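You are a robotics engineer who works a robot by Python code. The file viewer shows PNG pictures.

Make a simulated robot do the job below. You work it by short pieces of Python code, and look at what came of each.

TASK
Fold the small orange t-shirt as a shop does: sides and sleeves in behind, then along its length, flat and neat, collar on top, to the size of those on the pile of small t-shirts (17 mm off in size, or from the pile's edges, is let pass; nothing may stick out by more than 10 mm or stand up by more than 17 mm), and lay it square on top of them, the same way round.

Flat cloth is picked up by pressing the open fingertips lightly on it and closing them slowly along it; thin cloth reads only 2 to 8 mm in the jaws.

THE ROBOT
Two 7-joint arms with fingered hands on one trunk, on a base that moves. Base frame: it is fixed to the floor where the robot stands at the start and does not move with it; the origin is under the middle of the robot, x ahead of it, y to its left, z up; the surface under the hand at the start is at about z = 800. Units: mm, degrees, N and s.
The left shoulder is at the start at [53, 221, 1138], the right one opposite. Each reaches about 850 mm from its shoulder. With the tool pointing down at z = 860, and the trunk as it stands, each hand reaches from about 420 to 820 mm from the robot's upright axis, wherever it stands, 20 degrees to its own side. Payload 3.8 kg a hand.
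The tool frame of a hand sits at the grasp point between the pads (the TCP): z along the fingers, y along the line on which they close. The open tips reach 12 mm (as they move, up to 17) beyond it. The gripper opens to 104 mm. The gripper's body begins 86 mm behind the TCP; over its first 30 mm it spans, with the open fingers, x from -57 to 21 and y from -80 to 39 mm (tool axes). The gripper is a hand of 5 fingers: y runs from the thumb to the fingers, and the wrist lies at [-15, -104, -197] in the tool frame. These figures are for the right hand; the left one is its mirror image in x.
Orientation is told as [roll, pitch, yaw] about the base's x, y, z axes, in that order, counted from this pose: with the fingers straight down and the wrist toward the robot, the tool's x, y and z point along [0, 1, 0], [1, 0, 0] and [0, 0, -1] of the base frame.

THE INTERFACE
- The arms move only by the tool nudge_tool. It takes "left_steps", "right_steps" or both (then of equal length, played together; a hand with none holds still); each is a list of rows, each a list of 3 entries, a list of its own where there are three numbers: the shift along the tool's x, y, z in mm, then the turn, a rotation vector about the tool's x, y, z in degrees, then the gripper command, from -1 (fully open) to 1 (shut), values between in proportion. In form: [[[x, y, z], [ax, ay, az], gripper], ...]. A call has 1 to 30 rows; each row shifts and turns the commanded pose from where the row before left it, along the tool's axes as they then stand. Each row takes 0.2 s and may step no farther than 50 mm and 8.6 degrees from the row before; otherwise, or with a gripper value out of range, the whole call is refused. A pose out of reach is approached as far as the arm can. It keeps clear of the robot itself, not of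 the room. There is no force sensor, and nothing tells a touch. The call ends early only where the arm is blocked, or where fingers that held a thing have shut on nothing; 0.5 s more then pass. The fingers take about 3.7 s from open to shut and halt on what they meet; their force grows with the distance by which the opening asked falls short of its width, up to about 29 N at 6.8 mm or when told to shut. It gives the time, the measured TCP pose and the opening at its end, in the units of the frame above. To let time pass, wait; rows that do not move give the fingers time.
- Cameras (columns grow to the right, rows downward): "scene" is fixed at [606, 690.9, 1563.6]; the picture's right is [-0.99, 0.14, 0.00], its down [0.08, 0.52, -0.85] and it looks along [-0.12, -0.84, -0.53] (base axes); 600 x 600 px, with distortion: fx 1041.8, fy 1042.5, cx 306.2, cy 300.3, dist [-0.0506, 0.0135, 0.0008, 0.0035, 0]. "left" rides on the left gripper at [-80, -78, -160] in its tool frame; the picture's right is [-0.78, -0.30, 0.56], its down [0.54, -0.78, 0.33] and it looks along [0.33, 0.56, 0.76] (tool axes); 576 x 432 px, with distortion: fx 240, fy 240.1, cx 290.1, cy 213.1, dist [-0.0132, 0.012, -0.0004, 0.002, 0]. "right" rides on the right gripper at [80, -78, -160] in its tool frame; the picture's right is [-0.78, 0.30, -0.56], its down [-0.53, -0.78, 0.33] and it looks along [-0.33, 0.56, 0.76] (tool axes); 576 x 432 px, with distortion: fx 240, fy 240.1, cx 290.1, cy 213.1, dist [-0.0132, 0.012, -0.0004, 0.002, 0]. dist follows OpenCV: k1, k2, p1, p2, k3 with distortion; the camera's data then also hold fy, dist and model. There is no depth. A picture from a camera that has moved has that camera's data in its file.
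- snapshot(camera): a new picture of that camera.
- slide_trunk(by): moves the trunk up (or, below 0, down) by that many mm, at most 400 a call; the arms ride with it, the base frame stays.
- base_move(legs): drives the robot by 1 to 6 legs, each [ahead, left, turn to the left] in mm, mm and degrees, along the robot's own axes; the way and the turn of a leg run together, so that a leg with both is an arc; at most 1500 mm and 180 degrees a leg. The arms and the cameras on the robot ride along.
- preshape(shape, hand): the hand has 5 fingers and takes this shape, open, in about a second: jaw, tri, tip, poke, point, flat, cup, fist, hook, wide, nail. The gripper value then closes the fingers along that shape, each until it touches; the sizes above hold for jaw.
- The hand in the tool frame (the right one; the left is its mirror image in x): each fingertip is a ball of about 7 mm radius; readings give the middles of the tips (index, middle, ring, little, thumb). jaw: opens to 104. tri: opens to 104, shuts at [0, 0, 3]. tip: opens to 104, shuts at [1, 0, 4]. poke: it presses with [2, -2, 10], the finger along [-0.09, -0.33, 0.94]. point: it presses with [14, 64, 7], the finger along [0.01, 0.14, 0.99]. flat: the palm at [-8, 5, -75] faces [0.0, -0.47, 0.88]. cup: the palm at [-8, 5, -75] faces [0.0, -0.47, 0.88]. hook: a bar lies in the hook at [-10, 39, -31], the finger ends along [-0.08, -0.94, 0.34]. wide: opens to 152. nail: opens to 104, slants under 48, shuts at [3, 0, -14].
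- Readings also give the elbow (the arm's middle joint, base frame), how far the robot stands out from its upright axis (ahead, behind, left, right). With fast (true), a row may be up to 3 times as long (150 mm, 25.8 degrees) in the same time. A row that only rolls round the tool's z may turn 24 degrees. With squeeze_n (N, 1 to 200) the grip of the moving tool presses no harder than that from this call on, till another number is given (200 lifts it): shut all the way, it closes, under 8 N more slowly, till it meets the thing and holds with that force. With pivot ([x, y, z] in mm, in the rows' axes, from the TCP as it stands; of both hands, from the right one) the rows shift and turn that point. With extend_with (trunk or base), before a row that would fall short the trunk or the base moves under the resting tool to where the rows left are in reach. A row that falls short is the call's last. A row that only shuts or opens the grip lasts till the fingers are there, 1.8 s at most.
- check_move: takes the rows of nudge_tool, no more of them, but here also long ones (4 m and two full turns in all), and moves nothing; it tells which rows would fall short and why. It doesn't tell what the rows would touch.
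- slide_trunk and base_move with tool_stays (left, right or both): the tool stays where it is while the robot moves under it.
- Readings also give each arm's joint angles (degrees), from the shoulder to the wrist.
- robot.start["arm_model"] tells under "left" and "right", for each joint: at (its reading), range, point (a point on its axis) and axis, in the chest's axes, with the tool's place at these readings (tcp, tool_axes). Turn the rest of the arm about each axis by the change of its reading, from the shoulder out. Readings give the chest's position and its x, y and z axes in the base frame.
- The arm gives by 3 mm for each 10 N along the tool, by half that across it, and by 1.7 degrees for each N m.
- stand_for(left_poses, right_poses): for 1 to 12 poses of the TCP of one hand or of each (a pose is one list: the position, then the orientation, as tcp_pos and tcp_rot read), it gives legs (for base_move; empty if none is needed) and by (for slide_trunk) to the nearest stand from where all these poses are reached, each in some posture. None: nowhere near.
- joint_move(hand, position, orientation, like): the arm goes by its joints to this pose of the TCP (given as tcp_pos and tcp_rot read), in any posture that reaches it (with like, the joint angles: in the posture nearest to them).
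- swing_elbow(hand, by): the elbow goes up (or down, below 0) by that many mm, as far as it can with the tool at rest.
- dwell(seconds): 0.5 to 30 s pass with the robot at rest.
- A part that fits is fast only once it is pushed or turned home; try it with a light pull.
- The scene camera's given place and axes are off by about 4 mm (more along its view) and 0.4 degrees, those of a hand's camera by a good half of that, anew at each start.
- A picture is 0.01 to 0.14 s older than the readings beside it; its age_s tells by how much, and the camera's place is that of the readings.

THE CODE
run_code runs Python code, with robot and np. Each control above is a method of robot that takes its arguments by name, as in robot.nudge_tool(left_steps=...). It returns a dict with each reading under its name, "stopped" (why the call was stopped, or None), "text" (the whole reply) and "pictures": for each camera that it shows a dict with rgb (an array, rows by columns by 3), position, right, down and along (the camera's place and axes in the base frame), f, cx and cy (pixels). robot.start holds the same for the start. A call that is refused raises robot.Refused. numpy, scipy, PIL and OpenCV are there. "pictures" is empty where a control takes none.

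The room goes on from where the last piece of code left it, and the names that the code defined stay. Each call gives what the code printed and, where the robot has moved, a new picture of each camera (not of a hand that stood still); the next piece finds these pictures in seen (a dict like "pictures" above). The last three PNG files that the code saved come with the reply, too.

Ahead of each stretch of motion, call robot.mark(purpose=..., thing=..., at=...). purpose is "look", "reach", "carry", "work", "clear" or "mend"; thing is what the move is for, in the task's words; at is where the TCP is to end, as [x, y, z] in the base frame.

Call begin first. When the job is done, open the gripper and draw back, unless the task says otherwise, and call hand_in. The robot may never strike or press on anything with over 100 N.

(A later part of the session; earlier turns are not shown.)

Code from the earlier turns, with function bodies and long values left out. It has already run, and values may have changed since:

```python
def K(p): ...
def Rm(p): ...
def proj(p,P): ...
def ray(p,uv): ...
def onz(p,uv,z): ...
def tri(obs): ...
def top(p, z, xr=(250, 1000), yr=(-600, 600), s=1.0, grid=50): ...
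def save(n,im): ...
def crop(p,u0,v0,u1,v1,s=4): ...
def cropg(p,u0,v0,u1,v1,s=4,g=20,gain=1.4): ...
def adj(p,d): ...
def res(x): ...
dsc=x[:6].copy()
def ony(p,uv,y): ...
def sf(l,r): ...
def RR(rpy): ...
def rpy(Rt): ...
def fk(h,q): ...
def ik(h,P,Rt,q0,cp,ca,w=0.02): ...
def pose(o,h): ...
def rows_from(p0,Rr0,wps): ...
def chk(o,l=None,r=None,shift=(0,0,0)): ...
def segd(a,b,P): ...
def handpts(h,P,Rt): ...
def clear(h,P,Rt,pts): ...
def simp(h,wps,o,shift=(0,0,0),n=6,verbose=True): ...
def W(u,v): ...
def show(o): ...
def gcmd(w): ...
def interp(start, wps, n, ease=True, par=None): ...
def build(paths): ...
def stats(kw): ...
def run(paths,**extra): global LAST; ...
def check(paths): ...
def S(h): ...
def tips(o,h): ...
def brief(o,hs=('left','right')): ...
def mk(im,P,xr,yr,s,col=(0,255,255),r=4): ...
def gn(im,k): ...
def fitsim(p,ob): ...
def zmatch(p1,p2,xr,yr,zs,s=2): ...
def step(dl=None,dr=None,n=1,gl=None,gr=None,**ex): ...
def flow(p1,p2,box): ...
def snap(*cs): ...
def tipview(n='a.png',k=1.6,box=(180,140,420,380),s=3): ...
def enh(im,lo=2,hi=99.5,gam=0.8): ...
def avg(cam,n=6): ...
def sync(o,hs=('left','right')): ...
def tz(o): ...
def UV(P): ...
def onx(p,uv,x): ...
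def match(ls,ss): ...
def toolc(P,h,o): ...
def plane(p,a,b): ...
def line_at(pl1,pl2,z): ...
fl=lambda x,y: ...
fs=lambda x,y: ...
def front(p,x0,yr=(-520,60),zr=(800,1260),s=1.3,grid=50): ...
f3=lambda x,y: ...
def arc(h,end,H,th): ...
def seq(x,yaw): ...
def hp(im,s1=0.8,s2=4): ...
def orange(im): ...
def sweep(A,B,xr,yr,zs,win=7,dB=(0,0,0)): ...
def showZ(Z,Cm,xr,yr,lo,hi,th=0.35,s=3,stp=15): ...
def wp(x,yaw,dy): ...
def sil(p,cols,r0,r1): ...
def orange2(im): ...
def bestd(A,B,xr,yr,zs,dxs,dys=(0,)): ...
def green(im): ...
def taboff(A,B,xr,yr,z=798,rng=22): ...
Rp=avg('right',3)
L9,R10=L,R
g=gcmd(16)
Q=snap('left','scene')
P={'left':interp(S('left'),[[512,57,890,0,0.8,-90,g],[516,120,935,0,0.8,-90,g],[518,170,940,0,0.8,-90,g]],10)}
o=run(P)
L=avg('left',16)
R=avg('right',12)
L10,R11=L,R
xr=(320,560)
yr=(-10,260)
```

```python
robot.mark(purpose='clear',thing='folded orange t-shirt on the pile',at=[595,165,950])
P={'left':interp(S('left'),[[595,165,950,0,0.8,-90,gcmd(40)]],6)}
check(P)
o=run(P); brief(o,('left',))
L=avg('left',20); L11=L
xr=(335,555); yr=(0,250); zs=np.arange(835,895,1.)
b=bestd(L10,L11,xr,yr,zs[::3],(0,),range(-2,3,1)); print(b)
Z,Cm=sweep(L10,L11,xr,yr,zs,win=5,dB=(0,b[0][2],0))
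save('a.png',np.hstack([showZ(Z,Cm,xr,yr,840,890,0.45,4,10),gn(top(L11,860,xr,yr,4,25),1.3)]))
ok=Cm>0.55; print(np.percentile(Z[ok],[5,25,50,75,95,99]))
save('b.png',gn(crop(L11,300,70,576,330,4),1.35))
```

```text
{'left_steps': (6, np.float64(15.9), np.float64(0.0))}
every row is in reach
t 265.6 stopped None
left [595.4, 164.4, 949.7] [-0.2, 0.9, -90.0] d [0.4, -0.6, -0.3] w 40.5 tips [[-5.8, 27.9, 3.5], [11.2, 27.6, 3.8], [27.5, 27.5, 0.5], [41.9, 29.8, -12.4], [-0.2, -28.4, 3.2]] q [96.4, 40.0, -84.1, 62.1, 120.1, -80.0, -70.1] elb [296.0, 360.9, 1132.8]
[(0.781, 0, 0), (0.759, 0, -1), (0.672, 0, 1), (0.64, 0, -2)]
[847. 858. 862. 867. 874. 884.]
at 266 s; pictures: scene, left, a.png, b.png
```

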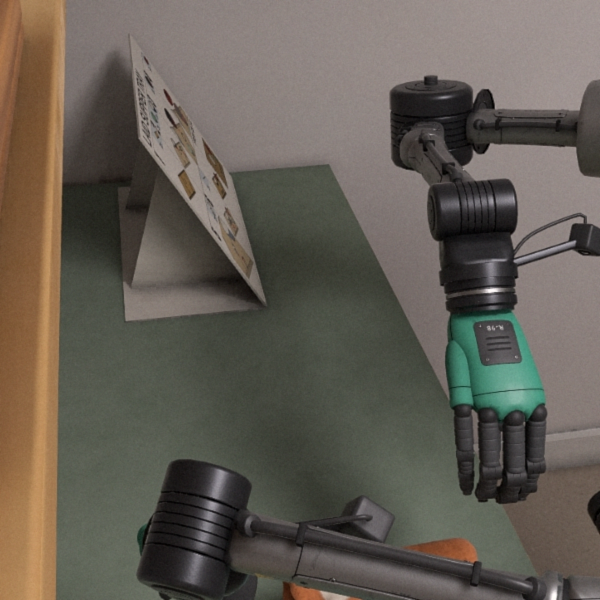

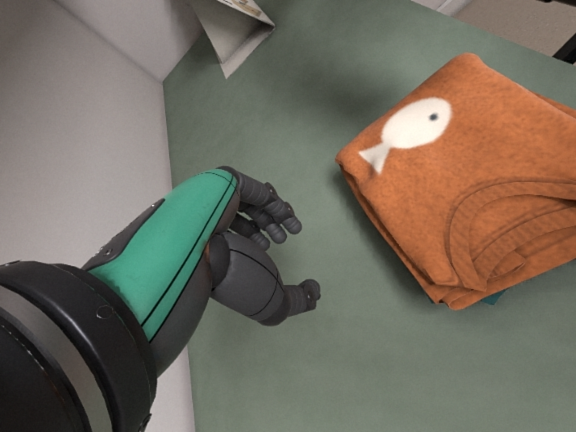

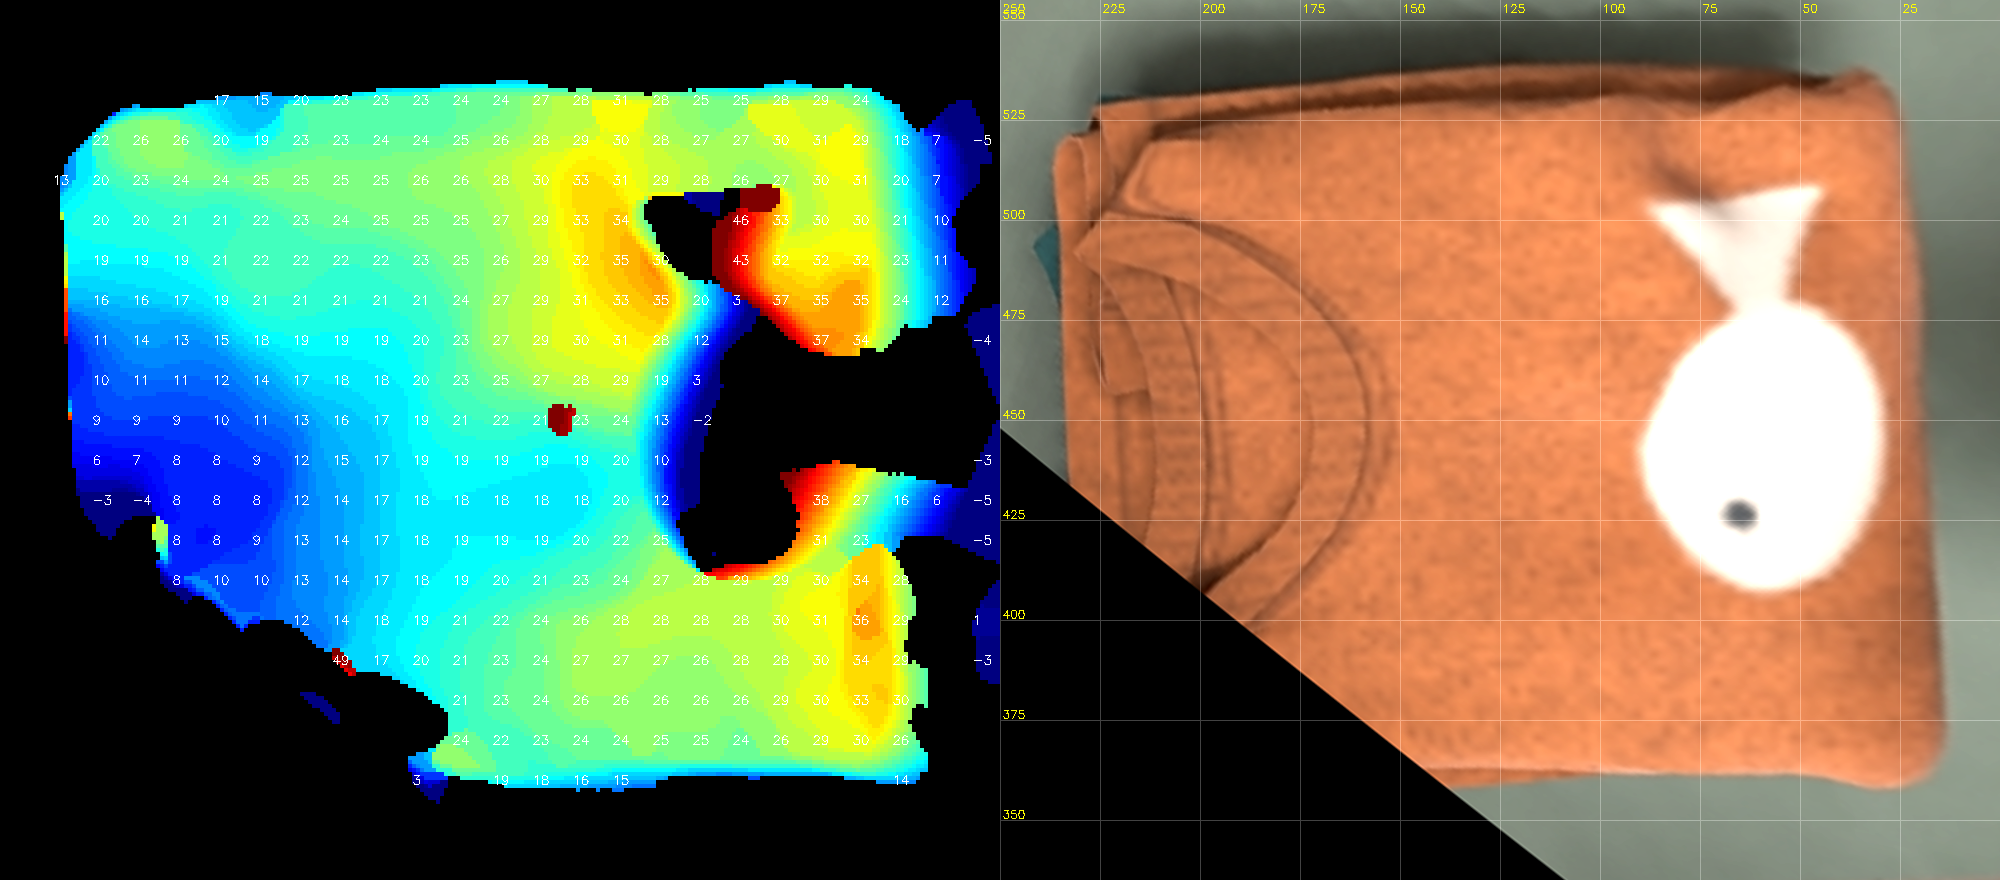

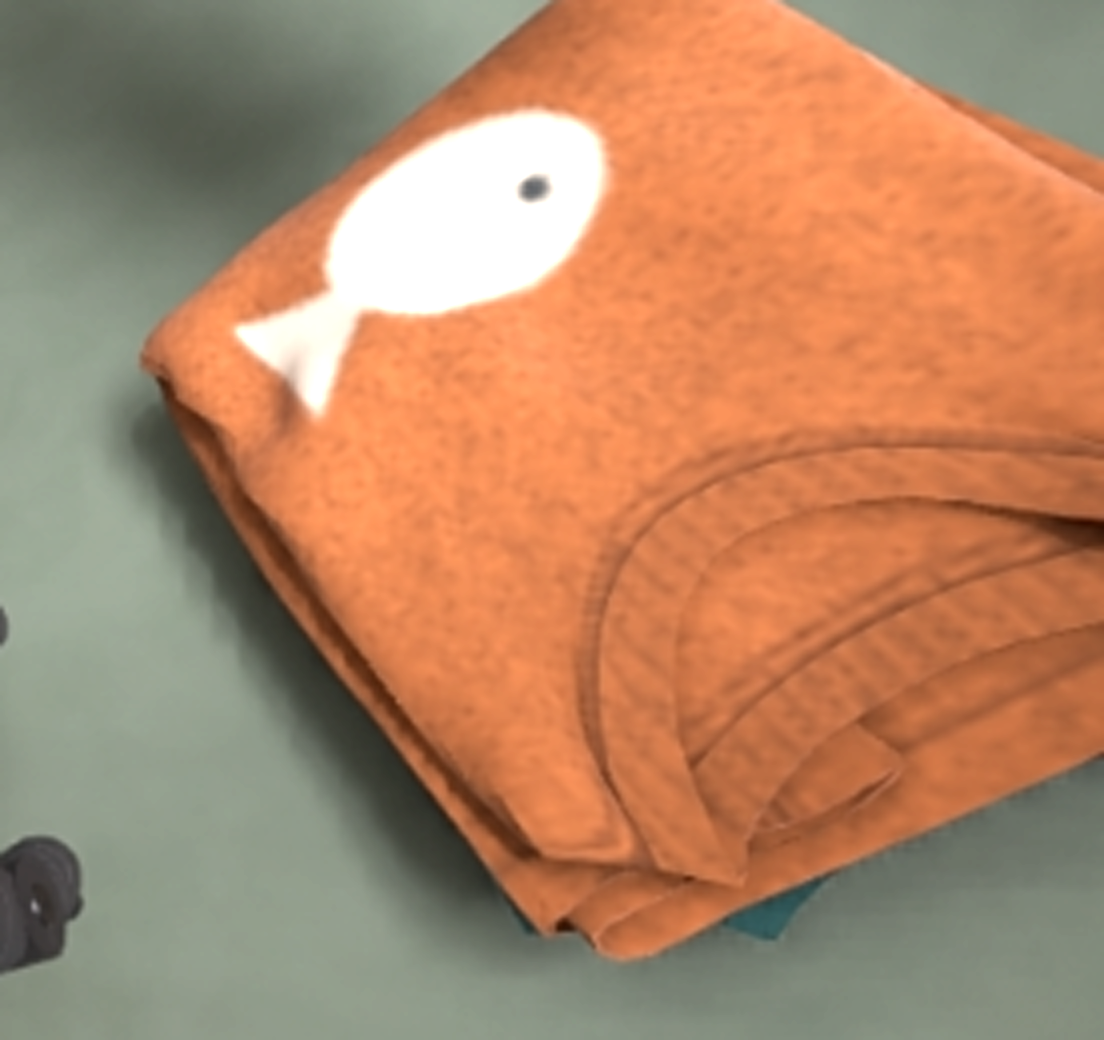

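```python
robot.mark(purpose='clear',thing='folded orange t-shirt on the pile',at=[520,270,1020])
P={'left':interp(S('left'),[[520,270,1020,0,0,-85,-1]],10),'right':interp(S('right'),[[360,-130,1020,0,0,85,-1]],10)}
check(P)
o=run(P); brief(o)
L=avg('left',12); R=avg('right',12); sc=avg('scene',8); sc2=adj(sc,dsc)
xr=(310,570); yr=(-20,275)
save('a.png',np.hstack([gn(top(R,850,xr,yr,2.8,25),1.6),gn(top(L,852,xr,yr,2.8,25),1.4)]))
save('b.png',np.hstack([gn(crop(L,260,80,460,260,4),1.35),gn(crop(R,200,100,400,280,4),1.6)]))
```

```text
{'left_steps': (10, np.float64(18.3), np.float64(0.6)), 'right_steps': (10, np.float64(21.4), np.float64(0.6))}
every row is in reach
t 268.1 stopped None
left [520.6, 270.2, 1020.7] [0.2, 0.1, -85.0] d [0.6, 0.2, 0.7] w 103.0 tips [[-5.8, 57.0, 2.6], [11.1, 59.1, 4.3], [29.0, 58.5, 0.0], [43.6, 56.5, -18.8], [0.3, -59.5, 2.0]] q [101.4, 63.2, -80.2, 80.7, 122.9, -86.7, -64.9] elb [211.1, 442.8, 1149.0]
right [358.9, -129.9, 1020.2] [-0.2, -0.2, 85.3] d [-1.1, 0.1, 0.2] w 98.2 tips [[6.0, 55.5, 4.0], [-10.4, 58.7, 4.0], [-27.6, 58.7, 1.0], [-42.2, 58.1, -19.9], [0.7, -59.3, 2.0]] q [89.2, 66.4, -64.4, 129.1, 111.7, -70.8, -22.9] elb [194.9, -503.0, 1126.0]
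at 268 s; pictures: scene, right, left, a.png, b.png
```

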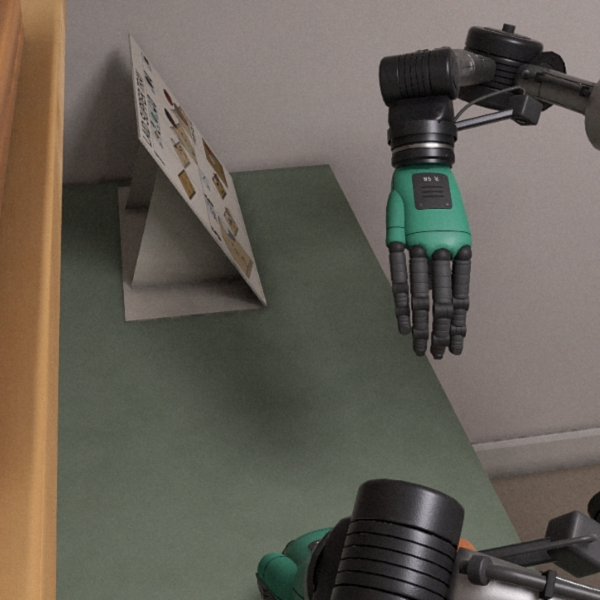

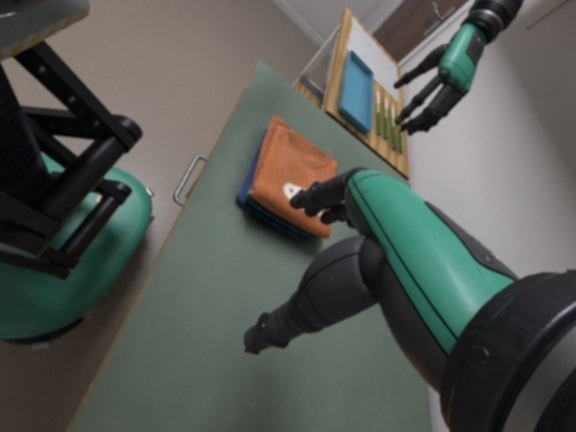

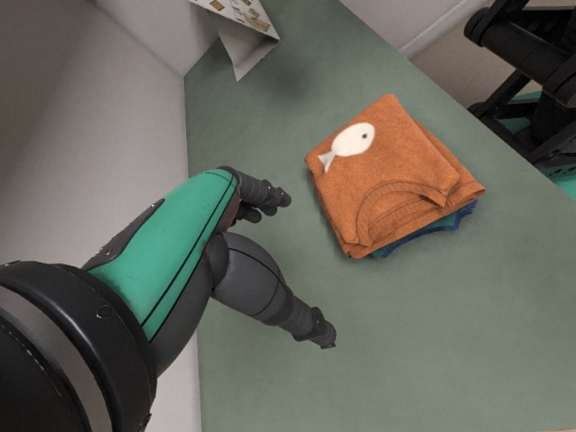

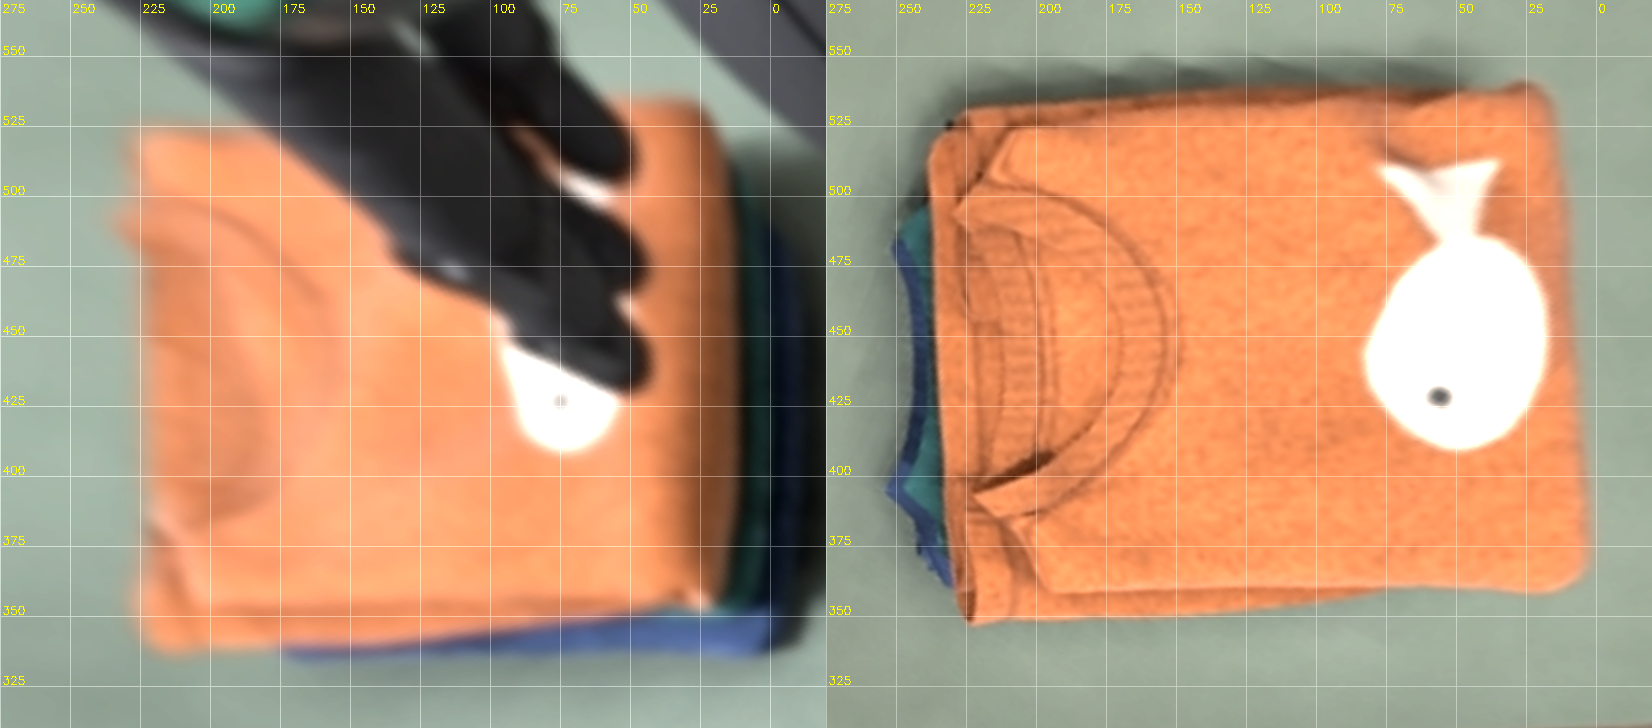

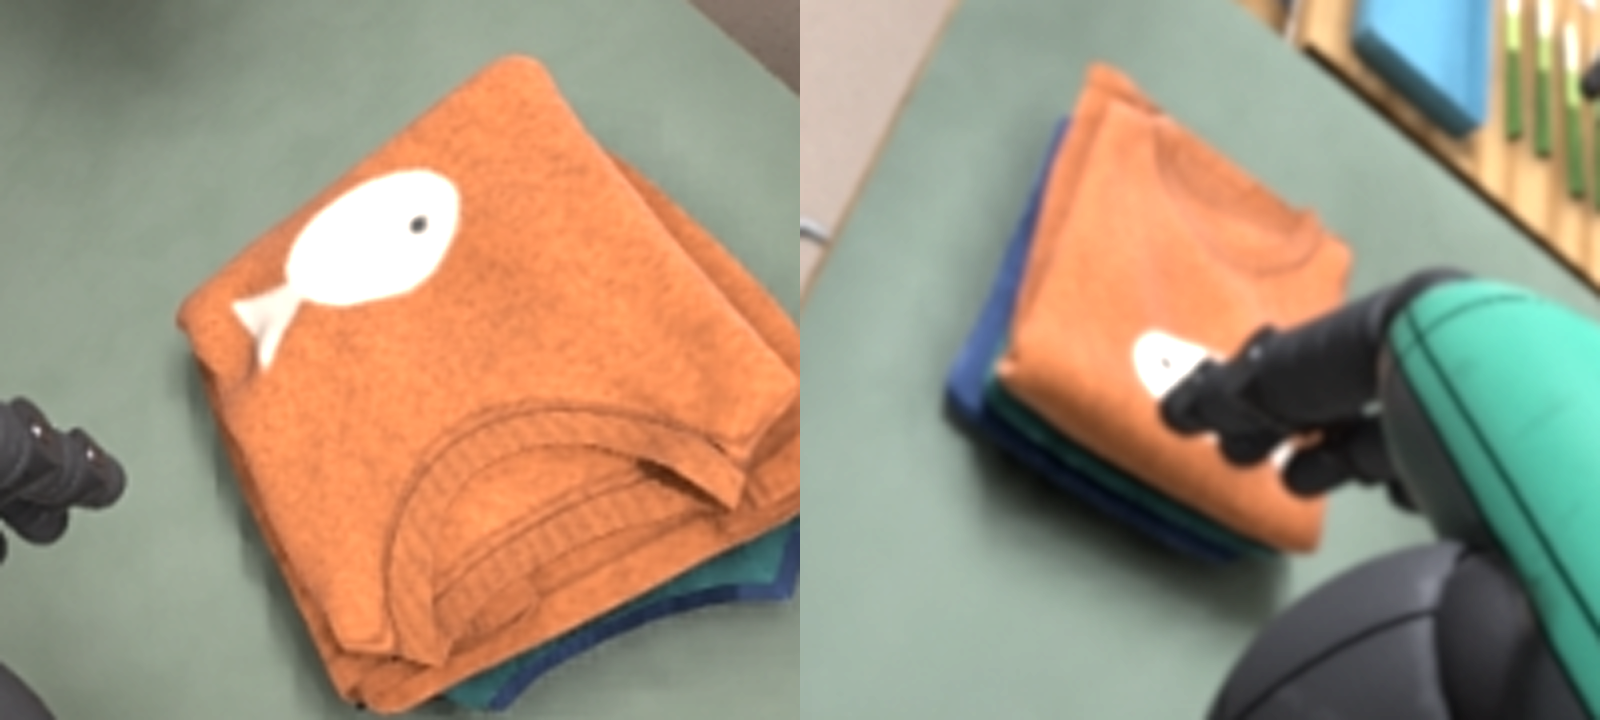

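Request:
hand_in()

```text
Handed in.
```

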